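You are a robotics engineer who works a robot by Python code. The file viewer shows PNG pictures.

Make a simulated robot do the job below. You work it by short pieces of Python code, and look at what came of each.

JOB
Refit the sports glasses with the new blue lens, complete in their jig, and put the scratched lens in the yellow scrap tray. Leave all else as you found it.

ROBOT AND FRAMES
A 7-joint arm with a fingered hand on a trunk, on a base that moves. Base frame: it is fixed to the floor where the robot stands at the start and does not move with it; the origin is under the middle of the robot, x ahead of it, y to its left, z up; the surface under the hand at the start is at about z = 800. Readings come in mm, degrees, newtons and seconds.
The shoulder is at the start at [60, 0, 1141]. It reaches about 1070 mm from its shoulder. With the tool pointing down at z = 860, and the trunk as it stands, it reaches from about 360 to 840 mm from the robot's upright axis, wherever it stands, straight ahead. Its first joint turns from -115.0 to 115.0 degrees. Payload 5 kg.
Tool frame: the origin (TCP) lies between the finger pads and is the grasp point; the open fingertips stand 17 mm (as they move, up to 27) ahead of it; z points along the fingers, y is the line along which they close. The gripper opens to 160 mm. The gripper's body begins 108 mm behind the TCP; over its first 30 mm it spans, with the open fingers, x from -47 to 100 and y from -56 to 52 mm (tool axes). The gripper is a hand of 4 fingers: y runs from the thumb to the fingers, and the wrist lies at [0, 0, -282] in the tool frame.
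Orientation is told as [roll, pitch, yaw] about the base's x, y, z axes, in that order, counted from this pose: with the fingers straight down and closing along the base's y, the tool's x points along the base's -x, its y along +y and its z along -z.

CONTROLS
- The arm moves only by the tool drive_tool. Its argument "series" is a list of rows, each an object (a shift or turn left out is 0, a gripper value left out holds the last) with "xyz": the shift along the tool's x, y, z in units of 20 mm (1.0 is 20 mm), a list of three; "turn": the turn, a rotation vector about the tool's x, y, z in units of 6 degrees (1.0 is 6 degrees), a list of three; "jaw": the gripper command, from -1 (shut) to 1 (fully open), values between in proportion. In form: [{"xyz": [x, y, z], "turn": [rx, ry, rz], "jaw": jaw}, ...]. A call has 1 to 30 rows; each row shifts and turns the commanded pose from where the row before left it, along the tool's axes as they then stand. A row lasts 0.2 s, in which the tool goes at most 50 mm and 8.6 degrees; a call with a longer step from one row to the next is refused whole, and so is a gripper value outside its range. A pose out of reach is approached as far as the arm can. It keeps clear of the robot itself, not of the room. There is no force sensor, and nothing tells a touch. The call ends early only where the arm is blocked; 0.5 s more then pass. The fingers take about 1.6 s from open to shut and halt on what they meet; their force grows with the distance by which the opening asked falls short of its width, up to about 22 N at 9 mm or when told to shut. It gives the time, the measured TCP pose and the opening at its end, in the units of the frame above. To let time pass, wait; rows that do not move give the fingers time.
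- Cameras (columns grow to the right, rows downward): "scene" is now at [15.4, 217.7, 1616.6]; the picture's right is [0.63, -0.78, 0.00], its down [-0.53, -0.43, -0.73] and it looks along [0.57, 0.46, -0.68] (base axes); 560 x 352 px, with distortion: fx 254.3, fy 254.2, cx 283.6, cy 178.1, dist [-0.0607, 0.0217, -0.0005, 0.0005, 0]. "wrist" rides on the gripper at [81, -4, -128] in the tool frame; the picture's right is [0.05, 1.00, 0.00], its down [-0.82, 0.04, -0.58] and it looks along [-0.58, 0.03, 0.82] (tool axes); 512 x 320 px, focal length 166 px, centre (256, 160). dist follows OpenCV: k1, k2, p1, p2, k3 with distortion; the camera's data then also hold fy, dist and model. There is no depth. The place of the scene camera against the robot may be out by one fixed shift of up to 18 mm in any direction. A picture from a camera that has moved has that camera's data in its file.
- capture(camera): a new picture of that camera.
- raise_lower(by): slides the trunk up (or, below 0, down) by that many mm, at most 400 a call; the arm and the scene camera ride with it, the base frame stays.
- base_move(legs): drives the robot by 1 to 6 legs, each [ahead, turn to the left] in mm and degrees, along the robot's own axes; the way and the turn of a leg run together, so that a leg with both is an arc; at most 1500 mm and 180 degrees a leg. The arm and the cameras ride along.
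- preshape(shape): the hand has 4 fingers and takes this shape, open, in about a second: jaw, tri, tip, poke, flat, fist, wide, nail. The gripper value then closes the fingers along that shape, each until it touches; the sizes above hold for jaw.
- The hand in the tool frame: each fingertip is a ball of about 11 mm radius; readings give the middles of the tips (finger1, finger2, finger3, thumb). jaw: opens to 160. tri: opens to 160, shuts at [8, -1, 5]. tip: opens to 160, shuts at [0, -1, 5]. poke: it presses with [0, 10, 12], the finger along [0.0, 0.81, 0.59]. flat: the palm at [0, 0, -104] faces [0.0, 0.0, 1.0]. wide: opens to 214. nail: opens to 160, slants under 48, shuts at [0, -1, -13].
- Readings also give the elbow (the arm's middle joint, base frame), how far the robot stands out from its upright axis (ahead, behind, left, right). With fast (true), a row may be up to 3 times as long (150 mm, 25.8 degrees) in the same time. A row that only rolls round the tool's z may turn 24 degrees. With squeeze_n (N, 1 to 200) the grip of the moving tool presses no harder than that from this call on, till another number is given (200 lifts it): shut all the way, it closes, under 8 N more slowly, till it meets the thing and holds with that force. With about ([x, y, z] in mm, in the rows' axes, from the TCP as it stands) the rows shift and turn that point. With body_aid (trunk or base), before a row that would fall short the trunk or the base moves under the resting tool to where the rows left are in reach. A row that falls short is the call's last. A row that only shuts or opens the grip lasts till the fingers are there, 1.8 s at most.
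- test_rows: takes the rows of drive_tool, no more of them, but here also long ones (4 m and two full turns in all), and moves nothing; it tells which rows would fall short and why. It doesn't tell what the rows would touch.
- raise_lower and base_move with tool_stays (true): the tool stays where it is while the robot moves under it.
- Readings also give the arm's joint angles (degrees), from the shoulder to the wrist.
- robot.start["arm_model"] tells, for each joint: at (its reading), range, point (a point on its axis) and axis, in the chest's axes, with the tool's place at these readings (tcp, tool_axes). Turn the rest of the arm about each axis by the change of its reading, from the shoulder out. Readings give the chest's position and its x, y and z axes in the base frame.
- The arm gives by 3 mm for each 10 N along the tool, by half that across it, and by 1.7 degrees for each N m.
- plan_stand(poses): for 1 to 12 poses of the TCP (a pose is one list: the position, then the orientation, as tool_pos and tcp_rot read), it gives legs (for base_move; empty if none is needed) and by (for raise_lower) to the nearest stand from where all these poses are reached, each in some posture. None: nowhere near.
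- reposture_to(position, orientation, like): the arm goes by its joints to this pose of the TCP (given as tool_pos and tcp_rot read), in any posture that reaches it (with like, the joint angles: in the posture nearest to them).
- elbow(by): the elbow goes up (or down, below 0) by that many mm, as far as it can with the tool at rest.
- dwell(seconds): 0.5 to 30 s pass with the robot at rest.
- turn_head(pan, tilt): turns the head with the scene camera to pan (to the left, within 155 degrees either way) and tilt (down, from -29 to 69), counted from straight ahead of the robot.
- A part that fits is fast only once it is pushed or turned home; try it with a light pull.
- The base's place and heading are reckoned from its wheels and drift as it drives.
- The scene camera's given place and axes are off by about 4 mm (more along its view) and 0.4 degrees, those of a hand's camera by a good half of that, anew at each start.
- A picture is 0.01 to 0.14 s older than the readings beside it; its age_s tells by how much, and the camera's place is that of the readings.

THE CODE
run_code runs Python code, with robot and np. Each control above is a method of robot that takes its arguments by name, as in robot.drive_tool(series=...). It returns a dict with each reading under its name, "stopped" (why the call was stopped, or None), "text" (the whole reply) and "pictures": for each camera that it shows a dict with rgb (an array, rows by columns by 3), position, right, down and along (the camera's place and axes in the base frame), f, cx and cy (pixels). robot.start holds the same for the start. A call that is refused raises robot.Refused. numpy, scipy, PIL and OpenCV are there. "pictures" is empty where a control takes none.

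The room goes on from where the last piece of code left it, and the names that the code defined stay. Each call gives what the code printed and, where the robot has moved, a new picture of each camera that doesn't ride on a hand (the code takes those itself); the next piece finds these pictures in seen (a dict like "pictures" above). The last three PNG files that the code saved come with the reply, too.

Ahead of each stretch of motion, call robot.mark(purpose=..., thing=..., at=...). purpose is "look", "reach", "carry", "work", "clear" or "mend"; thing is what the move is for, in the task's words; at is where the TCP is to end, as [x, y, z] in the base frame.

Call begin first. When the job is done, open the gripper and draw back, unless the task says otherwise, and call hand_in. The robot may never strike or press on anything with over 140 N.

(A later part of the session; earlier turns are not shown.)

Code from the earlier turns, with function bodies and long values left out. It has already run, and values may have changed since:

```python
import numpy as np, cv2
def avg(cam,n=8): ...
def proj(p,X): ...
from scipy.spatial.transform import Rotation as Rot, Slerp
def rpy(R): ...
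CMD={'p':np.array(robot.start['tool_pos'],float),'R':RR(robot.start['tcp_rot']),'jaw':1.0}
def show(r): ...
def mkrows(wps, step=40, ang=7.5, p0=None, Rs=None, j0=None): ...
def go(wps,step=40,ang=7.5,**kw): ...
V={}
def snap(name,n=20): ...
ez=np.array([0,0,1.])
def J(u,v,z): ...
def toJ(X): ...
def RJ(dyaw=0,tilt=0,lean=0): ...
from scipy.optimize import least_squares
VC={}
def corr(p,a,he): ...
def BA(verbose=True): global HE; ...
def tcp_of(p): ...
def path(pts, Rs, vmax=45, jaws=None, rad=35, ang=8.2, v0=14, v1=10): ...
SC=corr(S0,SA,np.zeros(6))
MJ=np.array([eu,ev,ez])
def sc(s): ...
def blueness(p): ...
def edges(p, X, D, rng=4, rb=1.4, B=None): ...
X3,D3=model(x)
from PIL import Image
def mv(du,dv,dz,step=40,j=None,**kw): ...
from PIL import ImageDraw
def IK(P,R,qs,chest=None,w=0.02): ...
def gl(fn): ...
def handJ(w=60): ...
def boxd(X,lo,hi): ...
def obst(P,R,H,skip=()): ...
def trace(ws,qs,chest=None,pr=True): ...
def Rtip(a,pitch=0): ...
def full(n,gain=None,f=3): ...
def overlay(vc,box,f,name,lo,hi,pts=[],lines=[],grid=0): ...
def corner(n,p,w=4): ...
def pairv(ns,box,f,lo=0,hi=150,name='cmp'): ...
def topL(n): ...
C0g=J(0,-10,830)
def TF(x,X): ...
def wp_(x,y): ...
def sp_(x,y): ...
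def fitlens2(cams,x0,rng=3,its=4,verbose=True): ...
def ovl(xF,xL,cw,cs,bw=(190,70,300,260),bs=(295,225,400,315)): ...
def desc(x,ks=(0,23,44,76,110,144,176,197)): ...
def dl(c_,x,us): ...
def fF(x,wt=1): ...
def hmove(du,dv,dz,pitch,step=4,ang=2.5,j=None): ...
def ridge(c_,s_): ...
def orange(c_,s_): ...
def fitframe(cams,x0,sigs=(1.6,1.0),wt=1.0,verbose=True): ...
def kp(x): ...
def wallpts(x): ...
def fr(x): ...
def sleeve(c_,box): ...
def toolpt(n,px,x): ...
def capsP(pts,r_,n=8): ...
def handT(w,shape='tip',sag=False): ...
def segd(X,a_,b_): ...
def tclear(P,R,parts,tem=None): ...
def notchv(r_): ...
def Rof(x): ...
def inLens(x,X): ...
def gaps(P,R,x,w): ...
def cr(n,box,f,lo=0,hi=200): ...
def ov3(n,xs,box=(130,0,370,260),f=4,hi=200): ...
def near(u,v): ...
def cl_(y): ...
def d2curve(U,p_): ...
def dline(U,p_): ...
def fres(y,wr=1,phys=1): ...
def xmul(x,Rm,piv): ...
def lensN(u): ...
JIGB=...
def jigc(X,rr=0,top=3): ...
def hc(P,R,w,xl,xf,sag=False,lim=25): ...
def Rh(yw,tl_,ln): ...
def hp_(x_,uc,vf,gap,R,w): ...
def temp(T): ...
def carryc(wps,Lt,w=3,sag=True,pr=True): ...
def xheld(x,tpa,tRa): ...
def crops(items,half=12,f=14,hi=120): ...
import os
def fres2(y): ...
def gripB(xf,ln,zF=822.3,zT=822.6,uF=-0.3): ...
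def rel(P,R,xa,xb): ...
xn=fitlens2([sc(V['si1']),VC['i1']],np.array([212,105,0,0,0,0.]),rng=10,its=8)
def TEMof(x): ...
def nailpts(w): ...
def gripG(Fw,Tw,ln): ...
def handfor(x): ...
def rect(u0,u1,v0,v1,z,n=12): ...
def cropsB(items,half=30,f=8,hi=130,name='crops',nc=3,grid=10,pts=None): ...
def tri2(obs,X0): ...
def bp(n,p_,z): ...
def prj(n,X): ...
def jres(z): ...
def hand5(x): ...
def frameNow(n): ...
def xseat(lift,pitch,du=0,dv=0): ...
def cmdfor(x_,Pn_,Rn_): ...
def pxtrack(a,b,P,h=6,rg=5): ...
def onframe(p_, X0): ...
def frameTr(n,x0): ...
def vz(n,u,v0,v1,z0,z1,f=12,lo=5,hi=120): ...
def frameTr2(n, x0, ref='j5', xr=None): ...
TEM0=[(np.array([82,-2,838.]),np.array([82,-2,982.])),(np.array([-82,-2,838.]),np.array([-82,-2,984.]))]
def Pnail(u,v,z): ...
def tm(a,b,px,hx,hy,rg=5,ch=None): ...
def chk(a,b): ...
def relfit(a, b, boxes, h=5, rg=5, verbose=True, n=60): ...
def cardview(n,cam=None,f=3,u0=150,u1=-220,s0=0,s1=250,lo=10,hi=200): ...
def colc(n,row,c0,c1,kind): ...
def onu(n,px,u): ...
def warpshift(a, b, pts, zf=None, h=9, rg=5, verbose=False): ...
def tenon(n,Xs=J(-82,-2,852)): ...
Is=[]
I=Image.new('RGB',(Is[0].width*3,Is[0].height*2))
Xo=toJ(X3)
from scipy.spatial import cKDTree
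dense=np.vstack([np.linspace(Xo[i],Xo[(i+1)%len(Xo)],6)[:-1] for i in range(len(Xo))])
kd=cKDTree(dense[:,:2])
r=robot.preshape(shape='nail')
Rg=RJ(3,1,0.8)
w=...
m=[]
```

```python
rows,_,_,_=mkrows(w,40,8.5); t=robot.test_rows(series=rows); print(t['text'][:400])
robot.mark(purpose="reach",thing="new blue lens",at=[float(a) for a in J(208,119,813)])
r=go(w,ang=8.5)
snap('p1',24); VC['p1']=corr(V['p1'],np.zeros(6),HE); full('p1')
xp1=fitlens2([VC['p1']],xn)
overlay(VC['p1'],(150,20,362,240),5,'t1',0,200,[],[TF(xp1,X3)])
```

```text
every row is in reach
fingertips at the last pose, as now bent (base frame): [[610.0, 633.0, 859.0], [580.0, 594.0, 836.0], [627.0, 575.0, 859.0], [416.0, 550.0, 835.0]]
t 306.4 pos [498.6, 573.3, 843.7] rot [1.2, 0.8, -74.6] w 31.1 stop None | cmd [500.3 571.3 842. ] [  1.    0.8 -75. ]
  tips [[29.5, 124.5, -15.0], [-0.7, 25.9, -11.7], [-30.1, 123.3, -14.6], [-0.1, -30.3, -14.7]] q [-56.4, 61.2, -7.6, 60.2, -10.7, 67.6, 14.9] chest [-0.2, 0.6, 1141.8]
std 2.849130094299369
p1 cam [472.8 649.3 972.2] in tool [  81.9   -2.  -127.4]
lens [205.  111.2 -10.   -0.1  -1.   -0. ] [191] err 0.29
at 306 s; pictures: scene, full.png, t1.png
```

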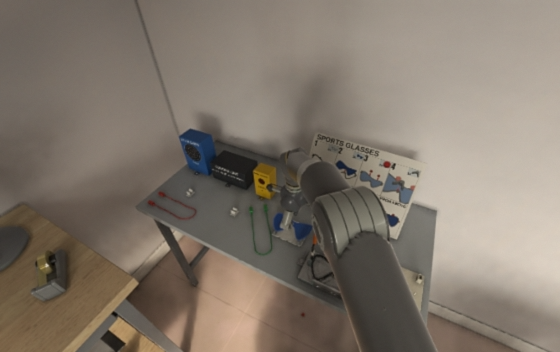

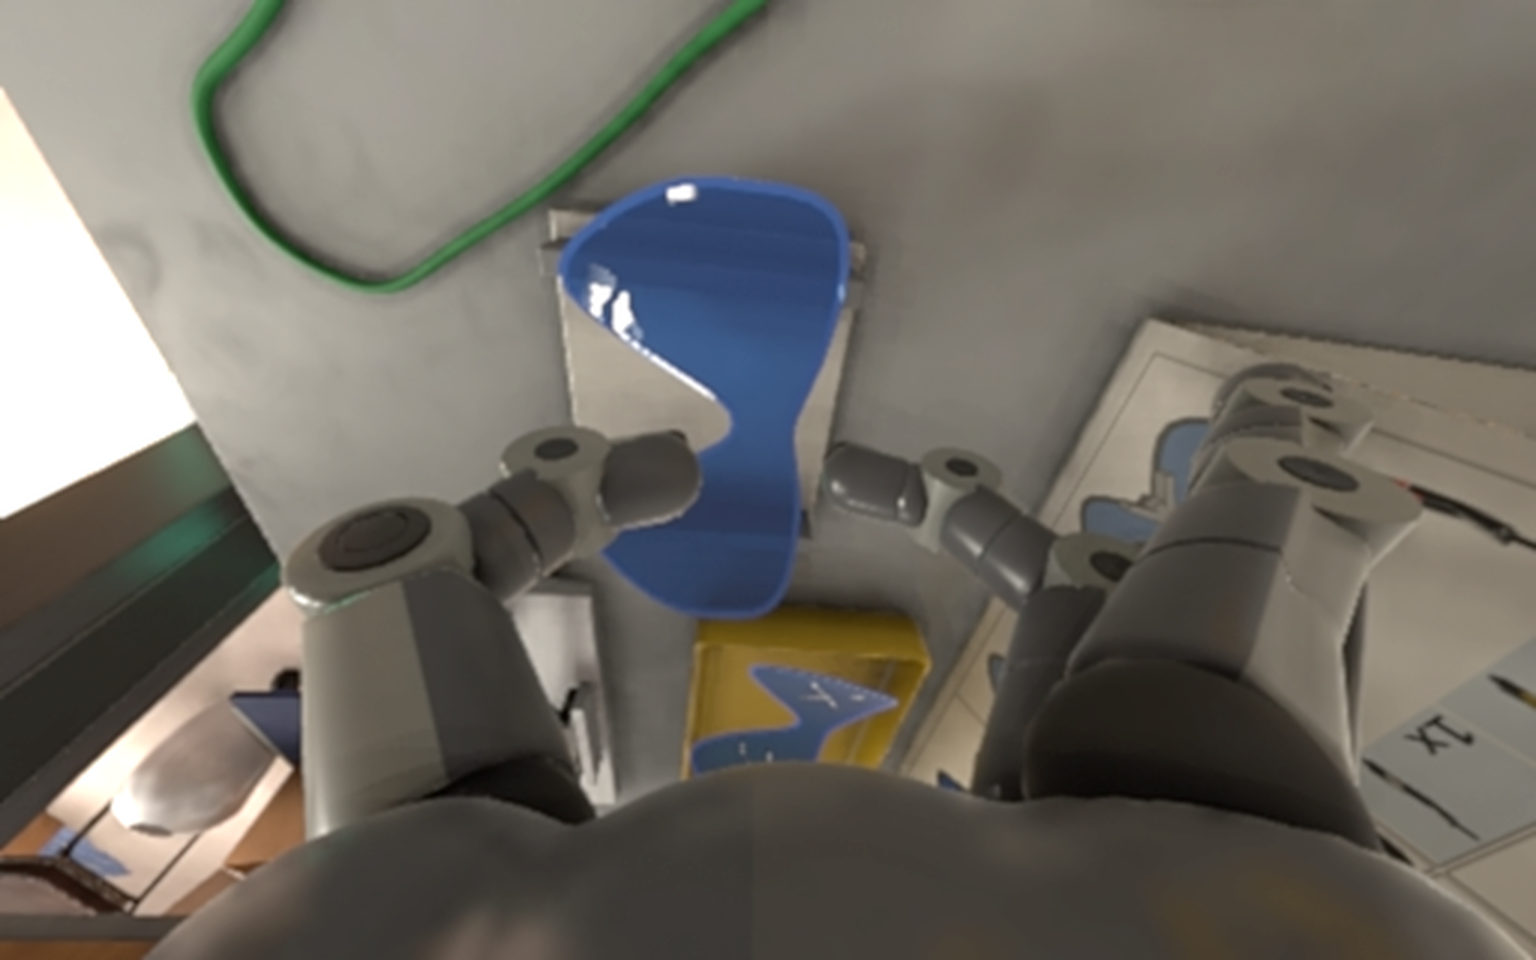

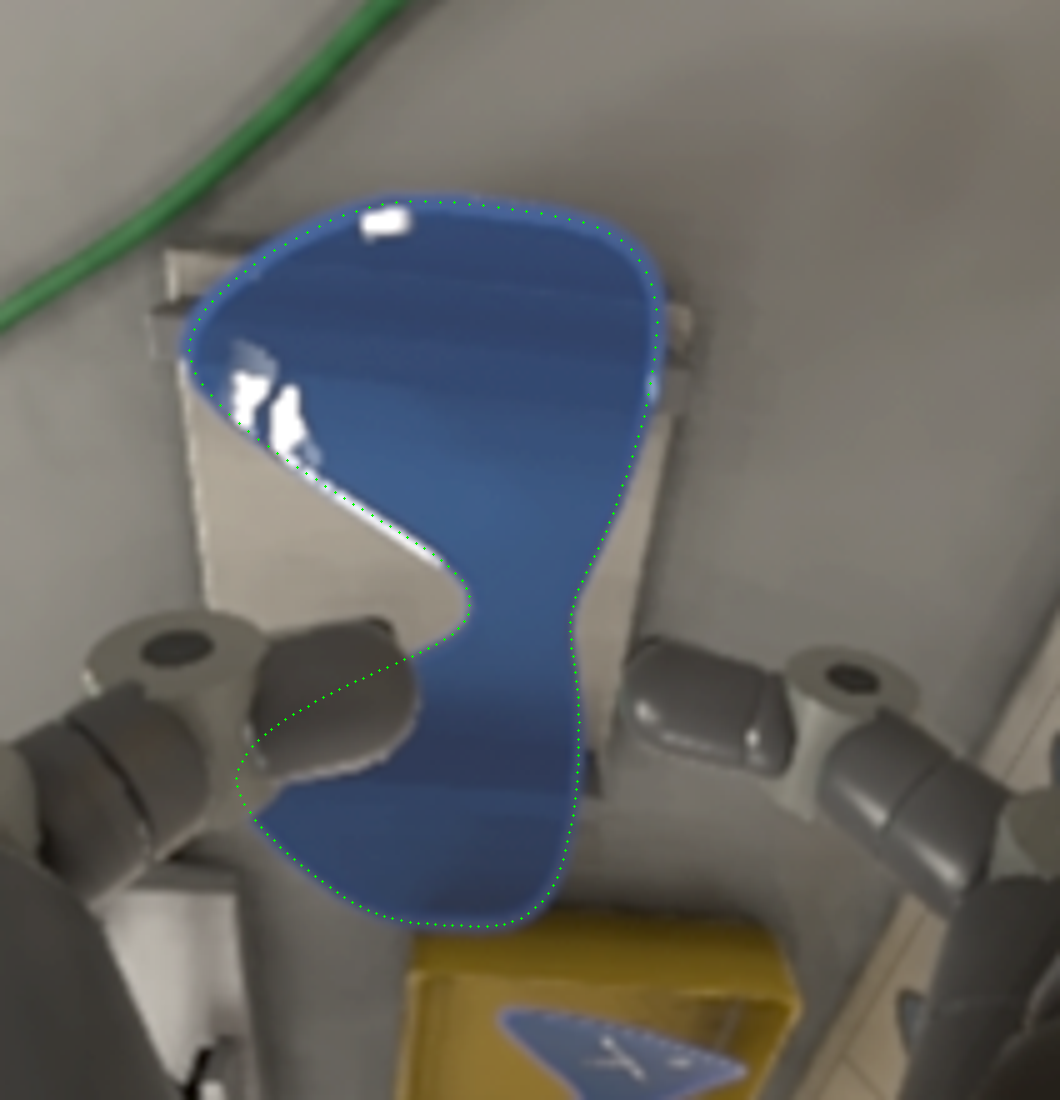

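```python
print(np.round(D3[:3],2))
P_,R_=tcp_of(VC['p1']); tips=V['p1']['tips']
th=np.linspace(0,2*np.pi,50)
def circ(n,c,r_):
    d=c-VC[n]['position']; d/=np.linalg.norm(d); a=np.cross(d,ez); a/=np.linalg.norm(a); b=np.cross(d,a); return c+r_*(np.cos(th)[:,None]*a+np.sin(th)[:,None]*b)
Tc=P_+R_@np.array([0,-13.2-15.3,-13.9]); Fc=P_+R_@np.array([0,10.3+15.3,-12])
overlay(VC['p1'],(192,128,316,184),14,'t1',0,170,[Tc,Fc],[circ('p1',Tc,12.3),circ('p1',Fc,11)],grid=4)
```

```text
[[-0.21  0.97  0.  ]
 [-0.12  0.99  0.02]
 [-0.06  1.    0.03]]
at 306 s; pictures: t1.png
```

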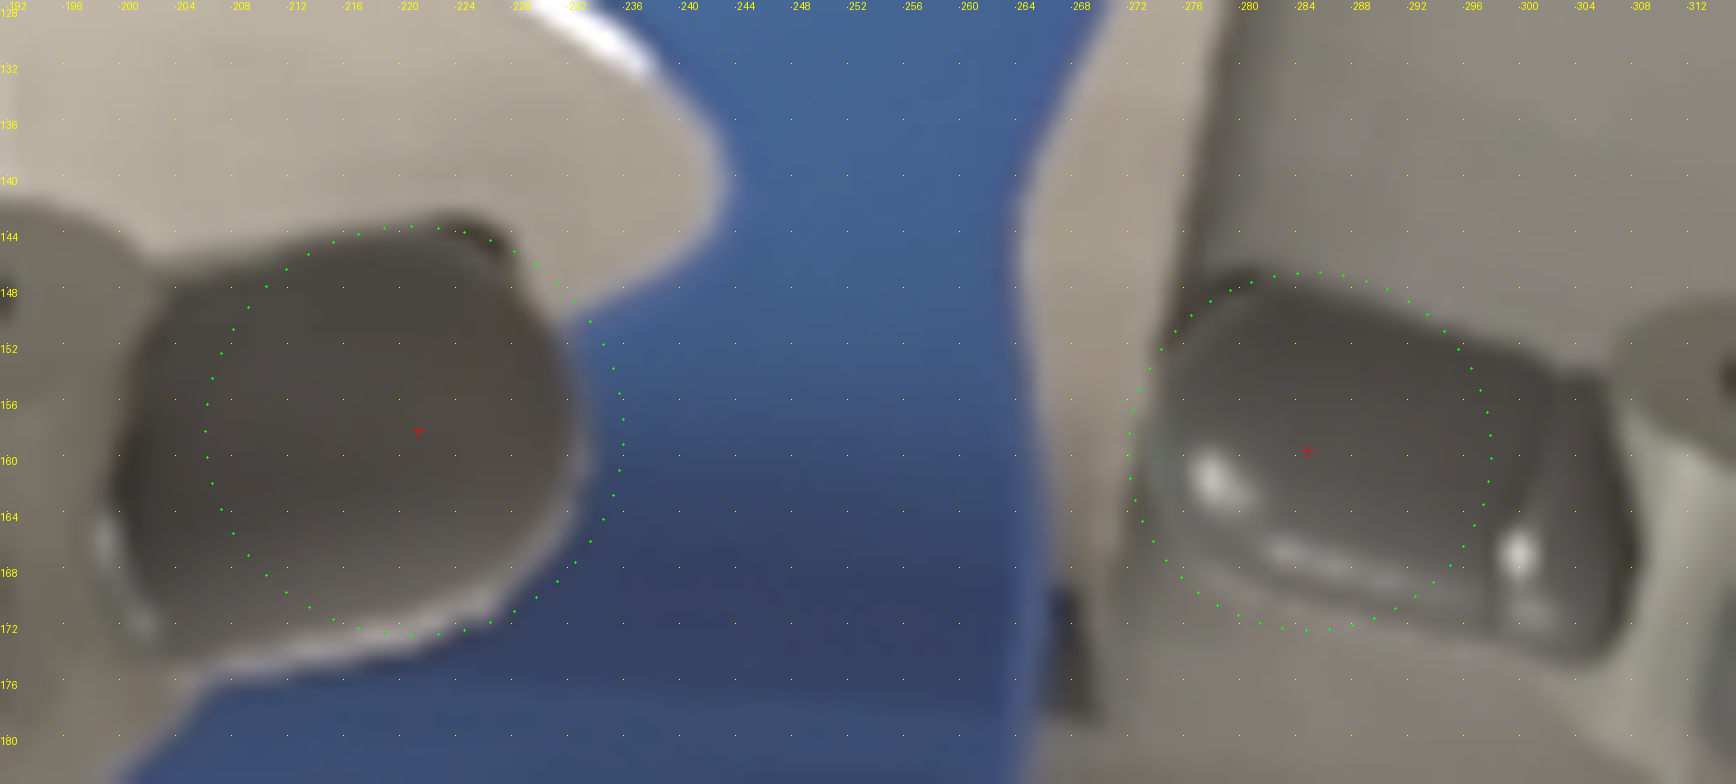

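```python
def fitlens3(cams,x0,prior,rng=3,its=4,verbose=True,xp=None):
    x=np.array(x0,float); xp=x.copy() if xp is None else np.array(xp,float); Bs=[blueness(c_) for c_ in cams]
    for it in range(its):
        Rm=Rot.from_rotvec(MJ.T@np.radians(x[3:])).as_matrix()
        Es=[edges(c_,TF(x,X3),D3@Rm.T,rng=rng if it<2 else 2,B=B_) for c_,B_ in zip(cams,Bs)]
        f=lambda y:np.concatenate([(((E-proj(c_,TF(y,X3)))*N_).sum(1)-r_)[ok] for c_,(E,N_,ok,r_) in zip(cams,Es)])
        x=least_squares(lambda y:np.r_[f(y),(y-xp)*np.array(prior)],x,loss='soft_l1',f_scale=0.3).x
    if verbose: print('lens',x.round(1),[int(e_[2].sum()) for e_ in Es],'err',np.median(abs(f(x))).round(2))
    return x
xa=fitlens3([VC['p1']],[205,111,-10,0,0,0],[0,0,0,30,30,0])
print('seated old lens in d1:'); fitlens3([VC['d1']],np.zeros(6),[0]*6)
for n in ('c1','b1','f2'): fitlens3([VC[n]],np.zeros(6),[0]*6)
def inTool(n,x,pts=((0.5,-3.2,824.4),(0.5,18.7,824.4))):
    P_,R_=tcp_of(VC[n]); return ((TF(x,np.array([J(*p) for p in pts]))-P_)@R_).round(1)
print(inTool('p1',xa),inTool('p1',xp1))
```

```text
lens [205.2 111.1  -9.2  -0.   -0.   -0.1] [191] err 0.34
seated old lens in d1:
lens [-0.1 -0.   0.2  0.4 -0.3  0.1] [188] err 0.12
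lens [-0.   0.   0.2 -0.3  0.2  0.1] [213] err 0.13
lens [-1.1 -0.  -2.3  1.2 -1.5 -0.2] [170] err 0.16
lens [-0.3 -0.3  0.3  0.4 -0.1 -0.2] [175] err 0.12
[[ -4.7 -12.4  27.1]
 [ -6.    9.5  27.5]] [[ -5.1 -12.4  27.8]
 [ -6.4   9.5  28.2]]
at 306 s; pictures: none, as the robot has not moved
```

```python
def gripErr(n,x):
    a=inTool(n,x); return (a-np.array([[-0.4,-12.8,-3.3],[-1.55,9.1,-3.3]])).mean(0)
e=(gripErr('p1',xa)+gripErr('p1',xp1))/2; P_,R_=tcp_of(VC['p1']); Pn=CMD['p']+R_@e; print(e,toJ(Pn))
Rg=RJ(3,0.8,0)
r=go([(Pn+14*ez,Rg,None,10),(Pn+0.5*ez,Rg,None,5)])
snap('p2',24); VC['p2']=corr(V['p2'],np.zeros(6),HE)
xa2=fitlens3([VC['p2']],xa,[0,0,0,30,30,0],xp=[0]*6); xb2=fitlens3([VC['p2']],xa,[0]*6)
print(inTool('p2',xa2),inTool('p2',xb2),gripErr('p2',xa2),gripErr('p2',xb2))
overlay(VC['p2'],(150,20,362,240),5,'t1',0,200,[],[TF(xb2,X3)])
```

```text
[-4.575  0.4   30.95 ] [203.93405493 120.28663033 811.00371408]
t 307.9 pos [501.6, 569.2, 816.0] rot [0.8, 0.3, -74.7] w 31.5 stop None | cmd [502.4 567.6 811.5] [  0.8  -0.  -75. ]
  tips [[29.9, 124.6, -13.9], [0.0, 26.7, -11.2], [-30.1, 123.3, -14.6], [-0.4, -27.9, -15.5]] q [-56.0, 63.9, -7.4, 59.1, -10.4, 66.2, 15.2] chest [-1.9, -1.2, 1141.4]
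std 4.004205383671146
p2 cam [473.7 646.3 944.4] in tool [  82.4   -4.8 -128. ]
lens [206.2 109.5  -9.   -0.   -0.   -0.3] [191] err 0.37
lens [206.1 109.5  -9.4  -0.1  -0.7  -0.2] [191] err 0.24
[[  0.8 -12.7  -0.3]
 [ -0.5   9.1   0.1]] [[  0.6 -12.7   0.1]
 [ -0.7   9.1   0.4]] [1.125 0.05  3.2  ] [0.925 0.05  3.55 ]
at 308 s; pictures: scene, t1.png
```

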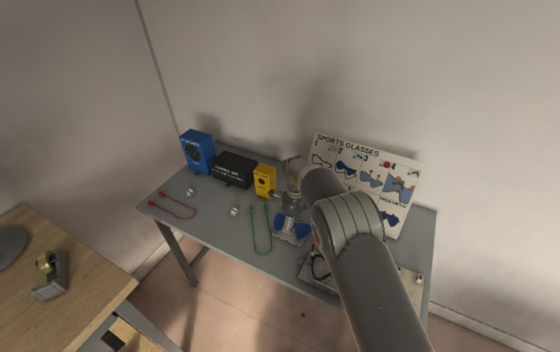

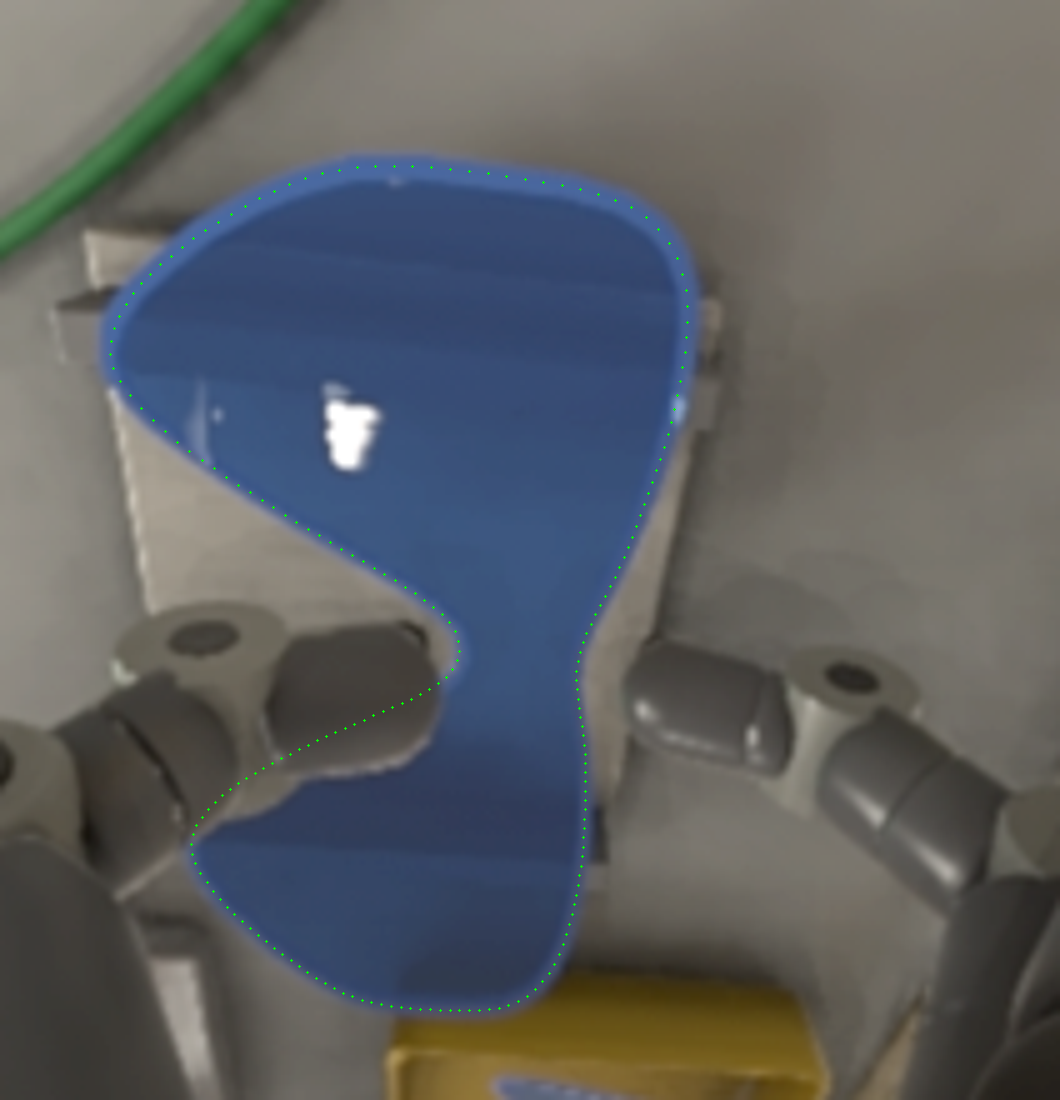

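```python
a=overlay(VC['p1'],(160,55,310,195),6,'t1',0,200,[],[],grid=10); b=overlay(VC['p2'],(160,55,310,195),6,'t1',0,200,[],[],grid=10); os.remove('/tmp/t1.png')
I=Image.new('RGB',(a.width*2,a.height)); I.paste(a,(0,0)); I.paste(b,(a.width,0)); I.save('/tmp/crops.png')
# align both cameras to the same lens pose
VC['p2']['position']=VC['p2']['position']-MJ.T@(xb2[:3]-xp1[:3])
tri2([('p1',np.array((182.5,69.5))),('p2',np.array((166.5,65.8)))],J(260,60,803))
full('p2')
```

```text
[265.4  49.5 804.4] [ 0. -0. -0.  0.]
at 308 s; pictures: crops.png, full.png
```

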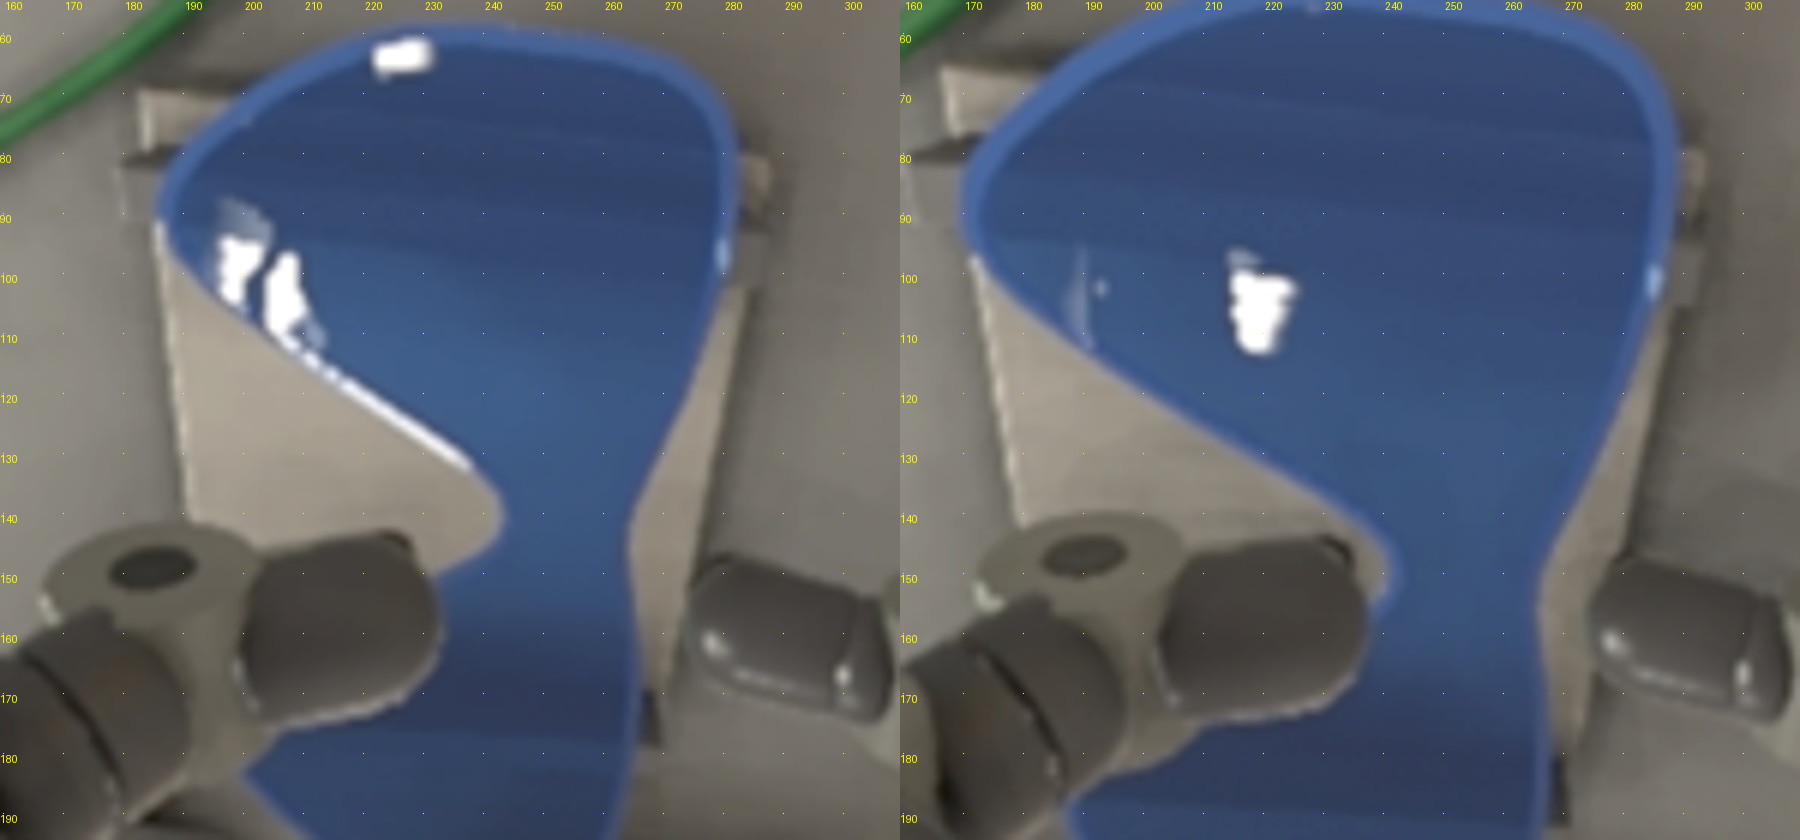

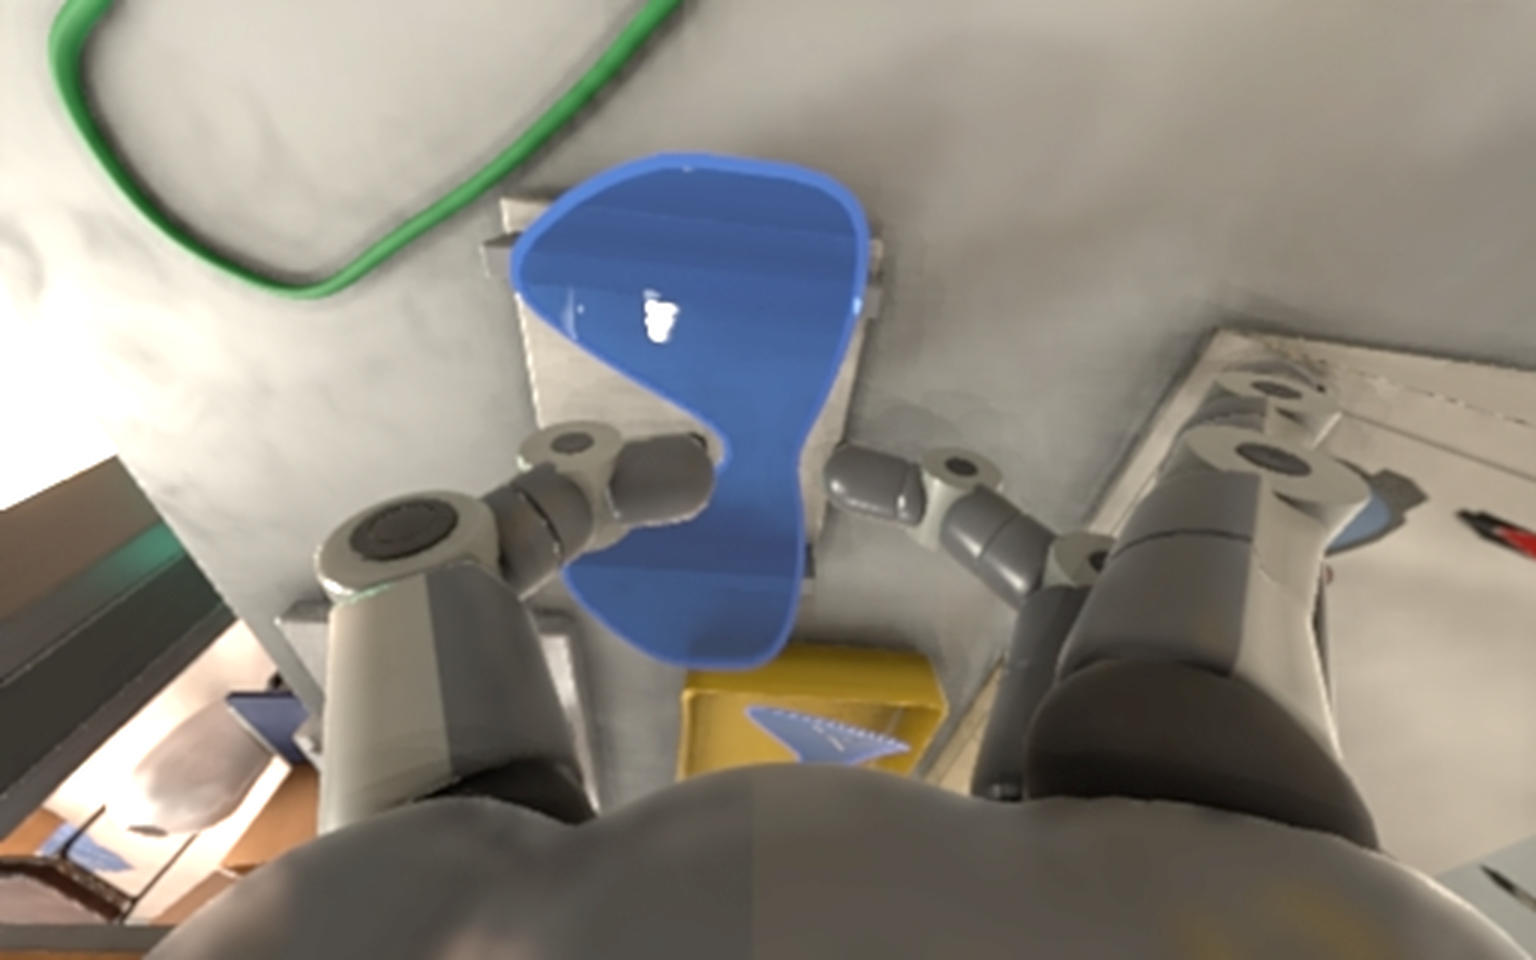

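```python
a=overlay(VC['p1'],(350,90,470,190),7,'t1',0,220,[],[],grid=10); b=overlay(VC['p2'],(350,90,470,190),7,'t1',0,220,[],[],grid=10); os.remove('/tmp/t1.png')
I=Image.new('RGB',(a.width*2,a.height)); I.paste(a,(0,0)); I.paste(b,(a.width,0)); I.save('/tmp/crops.png')
V['sp2']=avg('scene',12)
for p_ in ((325,140),(400,165),(305,192),(385,232)): print(p_,tm('sm17','sp2',p_,6,6,3))
a=overlay(sc(V['sm17']),(270,120,430,250),5,'t1',0,220,[],[]); b=overlay(sc(V['sp2']),(270,120,430,250),5,'t1',0,220,[],[]); os.remove('/tmp/t1.png')
I=Image.new('RGB',(a.width*2,a.height)); I.paste(a,(0,0)); I.paste(b,(a.width,0)); I.save('/tmp/sc2.png')
print(toJ(bp('p1',np.array((382.7,106.3)),799)),toJ(bp('p2',np.array((406.5,109.7)),799)))
print(toJ(bp('p1',np.array((353,165)),799)),toJ(bp('p2',np.array((362,176)),799)))
print(r['text'])
```

```text
std 0.7389157519396057
(325, 140) (array([0.   , 0.375]), 0.947)
(400, 165) (array([-0.25 ,  0.375]), 0.518)
(305, 192) (array([-2.5, -3. ]), 0.413)
(385, 232) (array([3., 3.]), 0.556)
[252.22603712 251.13510765 799.        ] [252.08512826 252.05598649 799.        ]
[175.32278815 253.64935138 799.        ] [173.87005774 248.9366161  799.        ]
t: 307.9
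tool_pos: [501.6, 569.2, 816.0]
tcp_rot: [0.8, 0.3, -74.7]
width: 31.5
shape: nail
fingertips: [[29.9, 124.6, -13.9], [0.0, 26.7, -11.2], [-30.1, 123.3, -14.6], [-0.4, -27.9, -15.5]]
joint angles: [-56.0, 63.9, -7.4, 59.1, -10.4, 66.2, 15.2]
elbow: [270.5, 302.1, 1276.6]
joints allow a turn about the tool's z of: [190.0, -200.0]
trunk travel left (down, up): [-750.0, 240.0]
robot x, y, heading: [-2.6, -1.5, 0.0]
stands out: [646.0, 302.0, 672.0, 345.0]
chest position: [-1.9, -1.2, 1141.4]
chest axes: [[1.0, 0.0002, 0.0003], [-0.0002, 1.0, 0.0001], [-0.0003, -0.0001, 1.0]]
head pan, tilt: [39.0, 43.0]
at 308 s; pictures: crops.png, sc2.png
```

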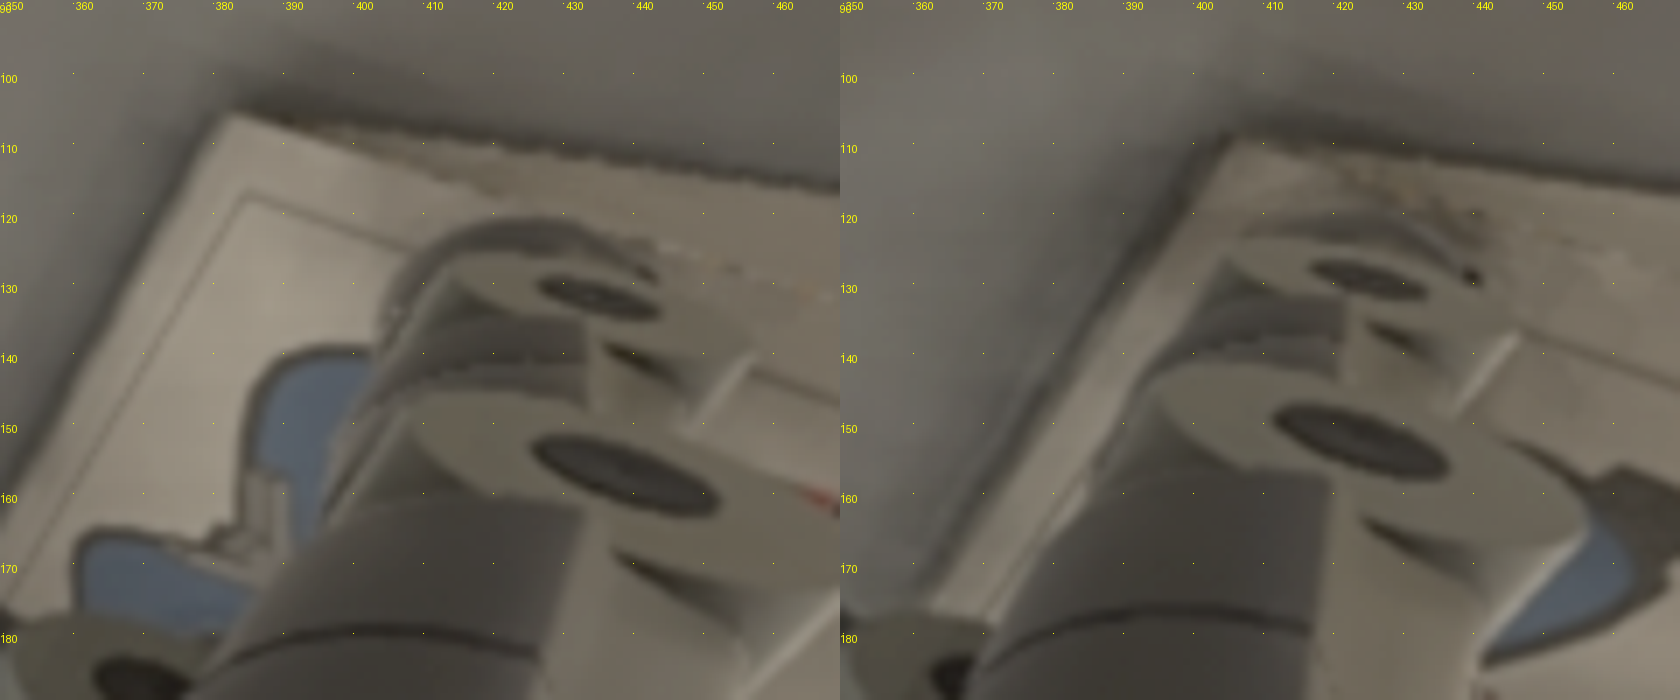

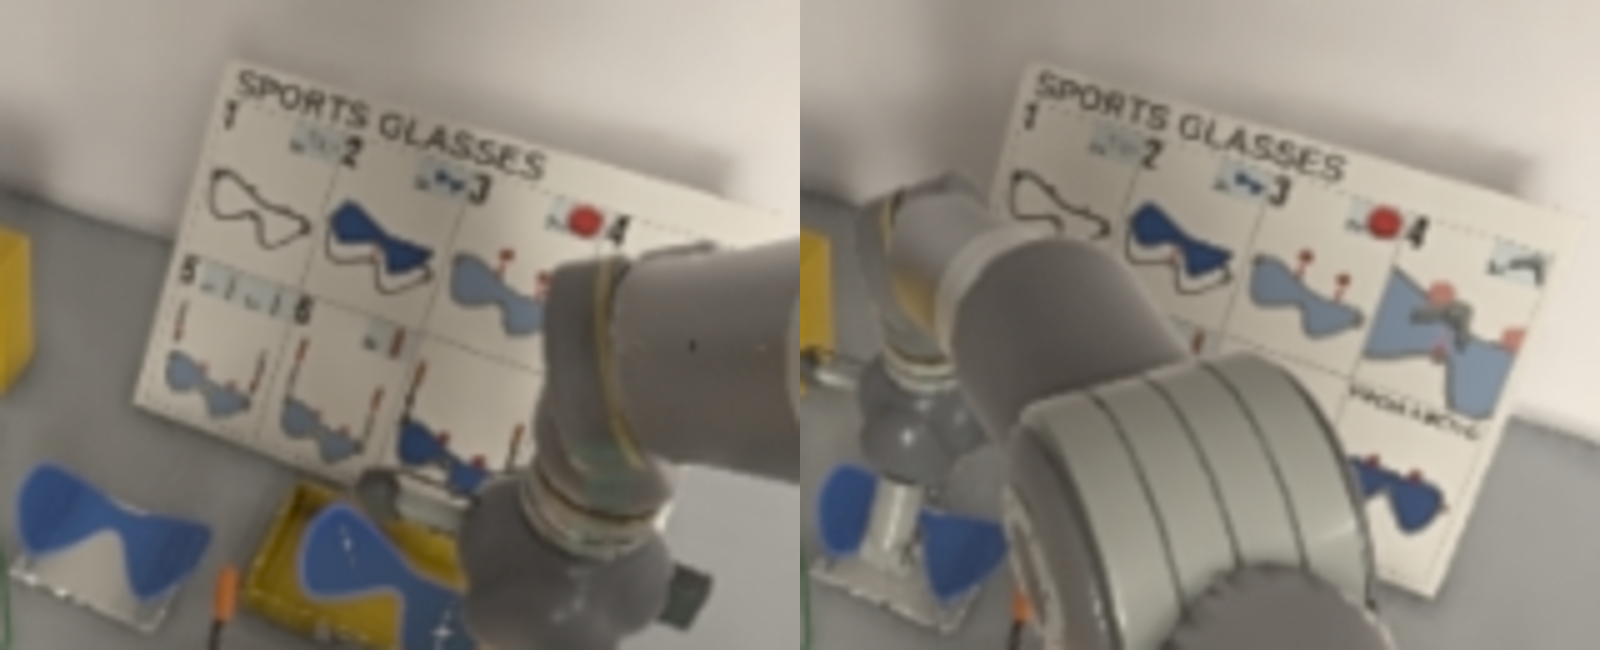

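```python
full('p1'); A=Image.open('/tmp/full.png').crop((1100,280,1536,900)); full('p2'); B=Image.open('/tmp/full.png').crop((1100,280,1536,900)); os.remove('/tmp/full.png')
I=Image.new('RGB',(872,620)); I.paste(A,(0,0)); I.paste(B,(436,0)); I.resize((1744,1240),Image.BICUBIC).save('/tmp/crops.png')
# left edge of the card's printed border: a line in both views
def plane(n,a,b):
    c=VC[n]['position']; da=bp(n,np.array(a),700)-c; db=bp(n,np.array(b),700)-c; nn=np.cross(da,db); return nn/np.linalg.norm(nn)
def ray(n,p_):
    c=VC[n]; d=c['along']+c['right']*(p_[0]-c['cx'])/c['f']+c['down']*(p_[1]-c['cy'])/c['f']; return d/np.linalg.norm(d)
for n,a,b in (('p1',(384.5,116.5),(468,146.5)),('p2',(446,137),(468,144))):
    nn=np.cross(ray(n,a),ray(n,b)); nj=MJ@nn
    # the border lies in a plane u=const
    print(n,'lean from vertical',np.degrees(np.arctan2(-nj[2],nj[1])).round(1))
P_,R_=tcp_of(VC['p2']); print('f1 tip',toJ(P_+R_@V['p2']['tips'][0]).round(1),'f3',toJ(P_+R_@V['p2']['tips'][2]).round(1),'tcp',toJ(P_).round(1))
```

```text
p1 lean from vertical -154.2
p2 lean from vertical -142.2
f1 tip [242.2 243.2 831. ] f3 [182.3 245.3 831.2] tcp [205.5 120.7 814.8]
at 308 s; pictures: crops.png
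```

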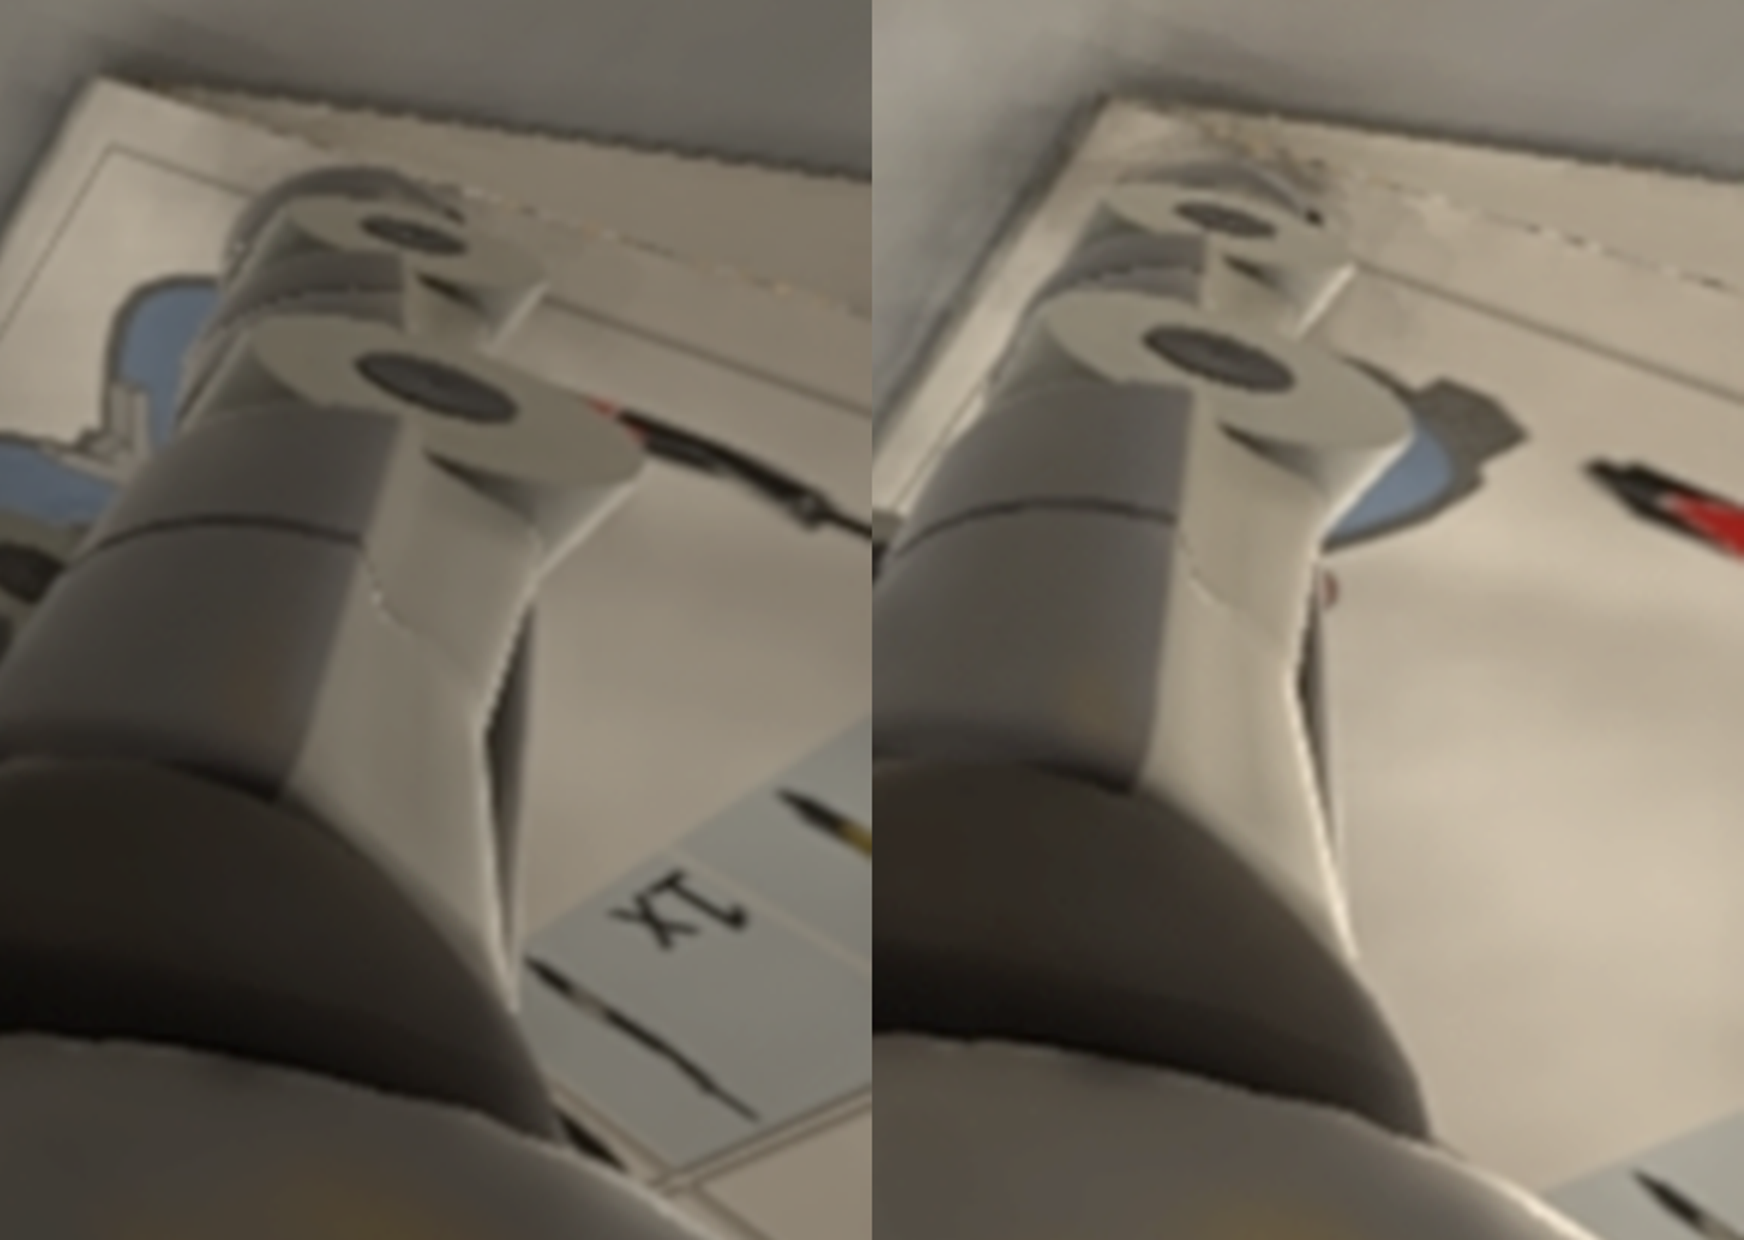

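```python
n1=np.cross(ray('p1',(384.5,117.8)),ray('p1',(511.5,162))); n2=np.cross(ray('p2',(446.7,136.5)),ray('p2',(511.5,159.5)))
d=np.cross(n1,n2); d/=np.linalg.norm(d); print('dir',(MJ@d).round(3))
for n_ in (n1,n2): nj=MJ@n_; print(np.degrees(np.arctan2(-nj[2],nj[1])).round(1))
c1=VC['p1']['position']; c2=VC['p2']['position']; r1=ray('p1',(384.5,117.8)); t=((c2-c1)@n2)/(r1@n2); X=c1+t*r1; print('border corner',toJ(X).round(1))
tri2([('p1',np.array((382.9,105.5))),('p2',np.array((405,108.5)))],J(250,250,800))
# 1x inset's corner seen in both
tri2([('p1',np.array(((525/2+1100)/3-.5,(935/2+280)/3-.5))),('m2',np.array((431.,84)))],J(200,320,900)) if 0 else None
for n in ('m1','m2','m3','p1','p2','b2','c2','n3','h11'): print(n,np.round(V[n]['tips'][0],1),np.round(V[n]['tips'][3],1))
Is=[]
for n in ('b2','c2','n3','p1','p2','n2'):
    I=cr(n,(90,110,490,230),2,0,200); ImageDraw.Draw(I).text((5,5),n,fill=(255,0,0)); Is.append(I)
I=Image.new('RGB',(Is[0].width*2,Is[0].height*3)); [I.paste(a,((i%2)*a.width,(i//2)*a.height)) for i,a in enumerate(Is)]; I.save('/tmp/crops.png')
```

```text
dir [-0.215  0.93  -0.298]
-150.5
-153.5
border corner [254.1 217.8 847.3]
[251.6 256.3 792.4] [-0.   0.1  0.  -0.1]
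m1 [ 30.2 125.3 -15.4] [  0.1 -32.1   4.4]
m2 [ 30.2 125.3 -15.4] [  0.1 -32.1   4.4]
m3 [ 30.2 125.3 -15.4] [  0.1 -32.1   4.4]
p1 [ 29.5 124.5 -15. ] [ -0.1 -30.3 -14.7]
p2 [ 29.9 124.6 -13.9] [ -0.4 -27.9 -15.5]
b2 [ 28.9 122.6 -12.6] [  0.1 -29.2 -14.1]
c2 [ 30.  125.2 -15.4] [  0.1 -32.1 -13.9]
n3 [ 30.7 125.5 -14.8] [  0.1 -31.1 -14. ]
h11 [ 29.6 124.2 -15.3] [ -0.6 -51.3   4.3]
at 308 s; pictures: crops.png
```

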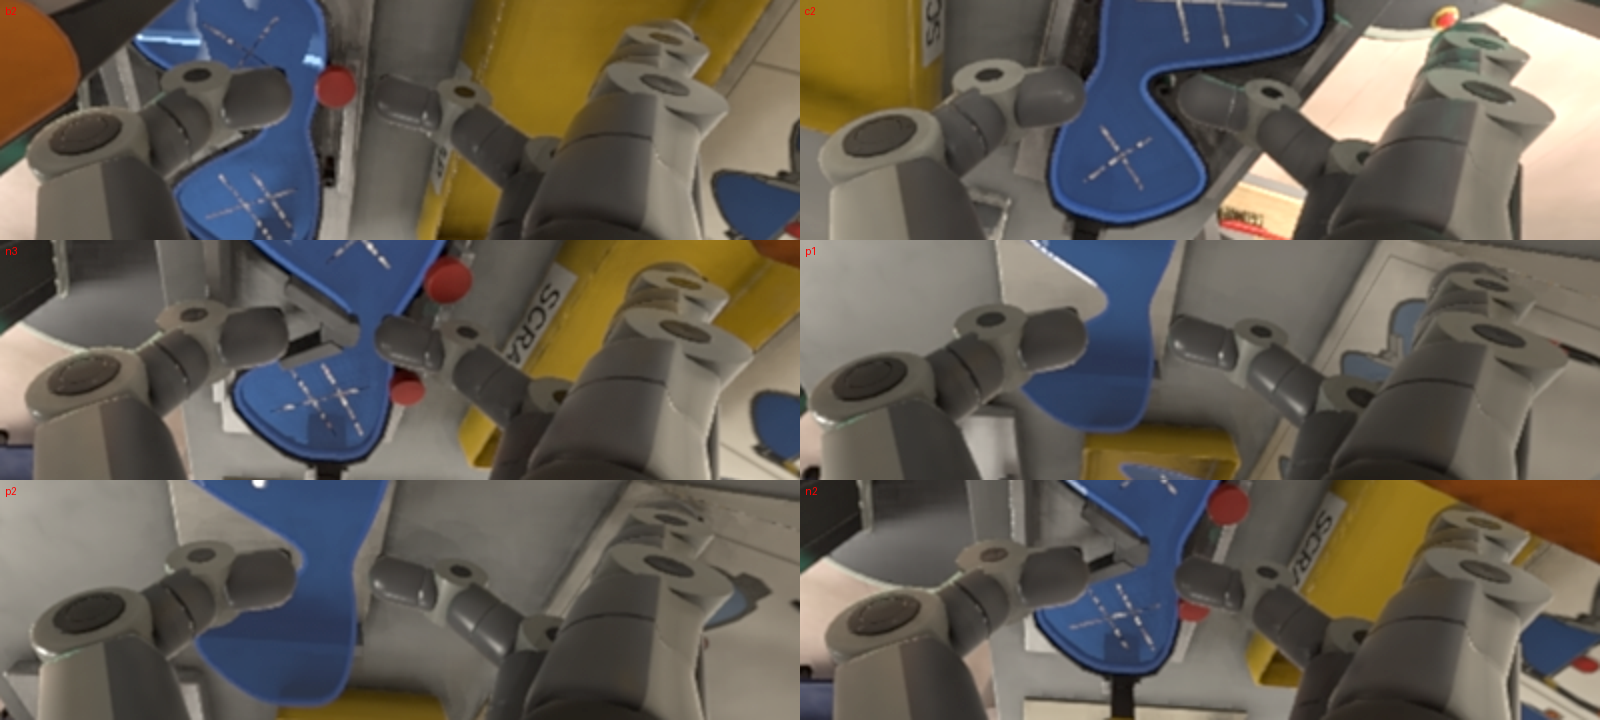

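```python
r=mv(0.8,0,-3,step=1.0)
snap('p3',24); VC['p3']=corr(V['p3'],np.zeros(6),HE)
xa3=fitlens3([VC['p3']],xa2,[0,0,0,30,30,0],xp=[0]*6); xb3=fitlens3([VC['p3']],xa2,[0]*6)
print(inTool('p3',xa3),inTool('p3',xb3),gripErr('p3',xa3),gripErr('p3',xb3))
Is=[]
for n in ('p1','p2','p3'):
    I=cr(n,(90,100,490,210),4,0,200); ImageDraw.Draw(I).text((5,5),n,fill=(255,0,0)); Is.append(I)
I=Image.new('RGB',(Is[0].width,Is[0].height*3)); [I.paste(a,(0,i*a.height)) for i,a in enumerate(Is)]; I.save('/tmp/crops.png')
```

```text
t 309.0 pos [501.5, 569.3, 816.2] rot [0.7, 0.3, -74.8] w 30.7 stop None | cmd [502.2 568.4 808.5] [  0.8  -0.  -75. ]
  tips [[29.9, 124.6, -13.9], [0.0, 26.7, -11.2], [-30.1, 123.3, -14.6], [-0.7, -26.9, -14.2]] q [-56.0, 64.1, -7.4, 58.7, -10.5, 66.6, 15.1] chest [0.3, 0.1, 1142.3]
std 3.0728059110442056
p3 cam [473.9 646.5 944.6] in tool [  82.4   -4.8 -128. ]
lens [206.3 109.8  -9.   -0.   -0.   -0.2] [191] err 0.37
lens [206.2 109.9  -9.4  -0.1  -0.7  -0.2] [191] err 0.25
[[  0.8 -12.4  -0. ]
 [ -0.5   9.5   0.3]] [[  0.6 -12.4   0.4]
 [ -0.7   9.5   0.7]] [1.125 0.4   3.45 ] [0.925 0.4   3.85 ]
at 309 s; pictures: scene, crops.png
```

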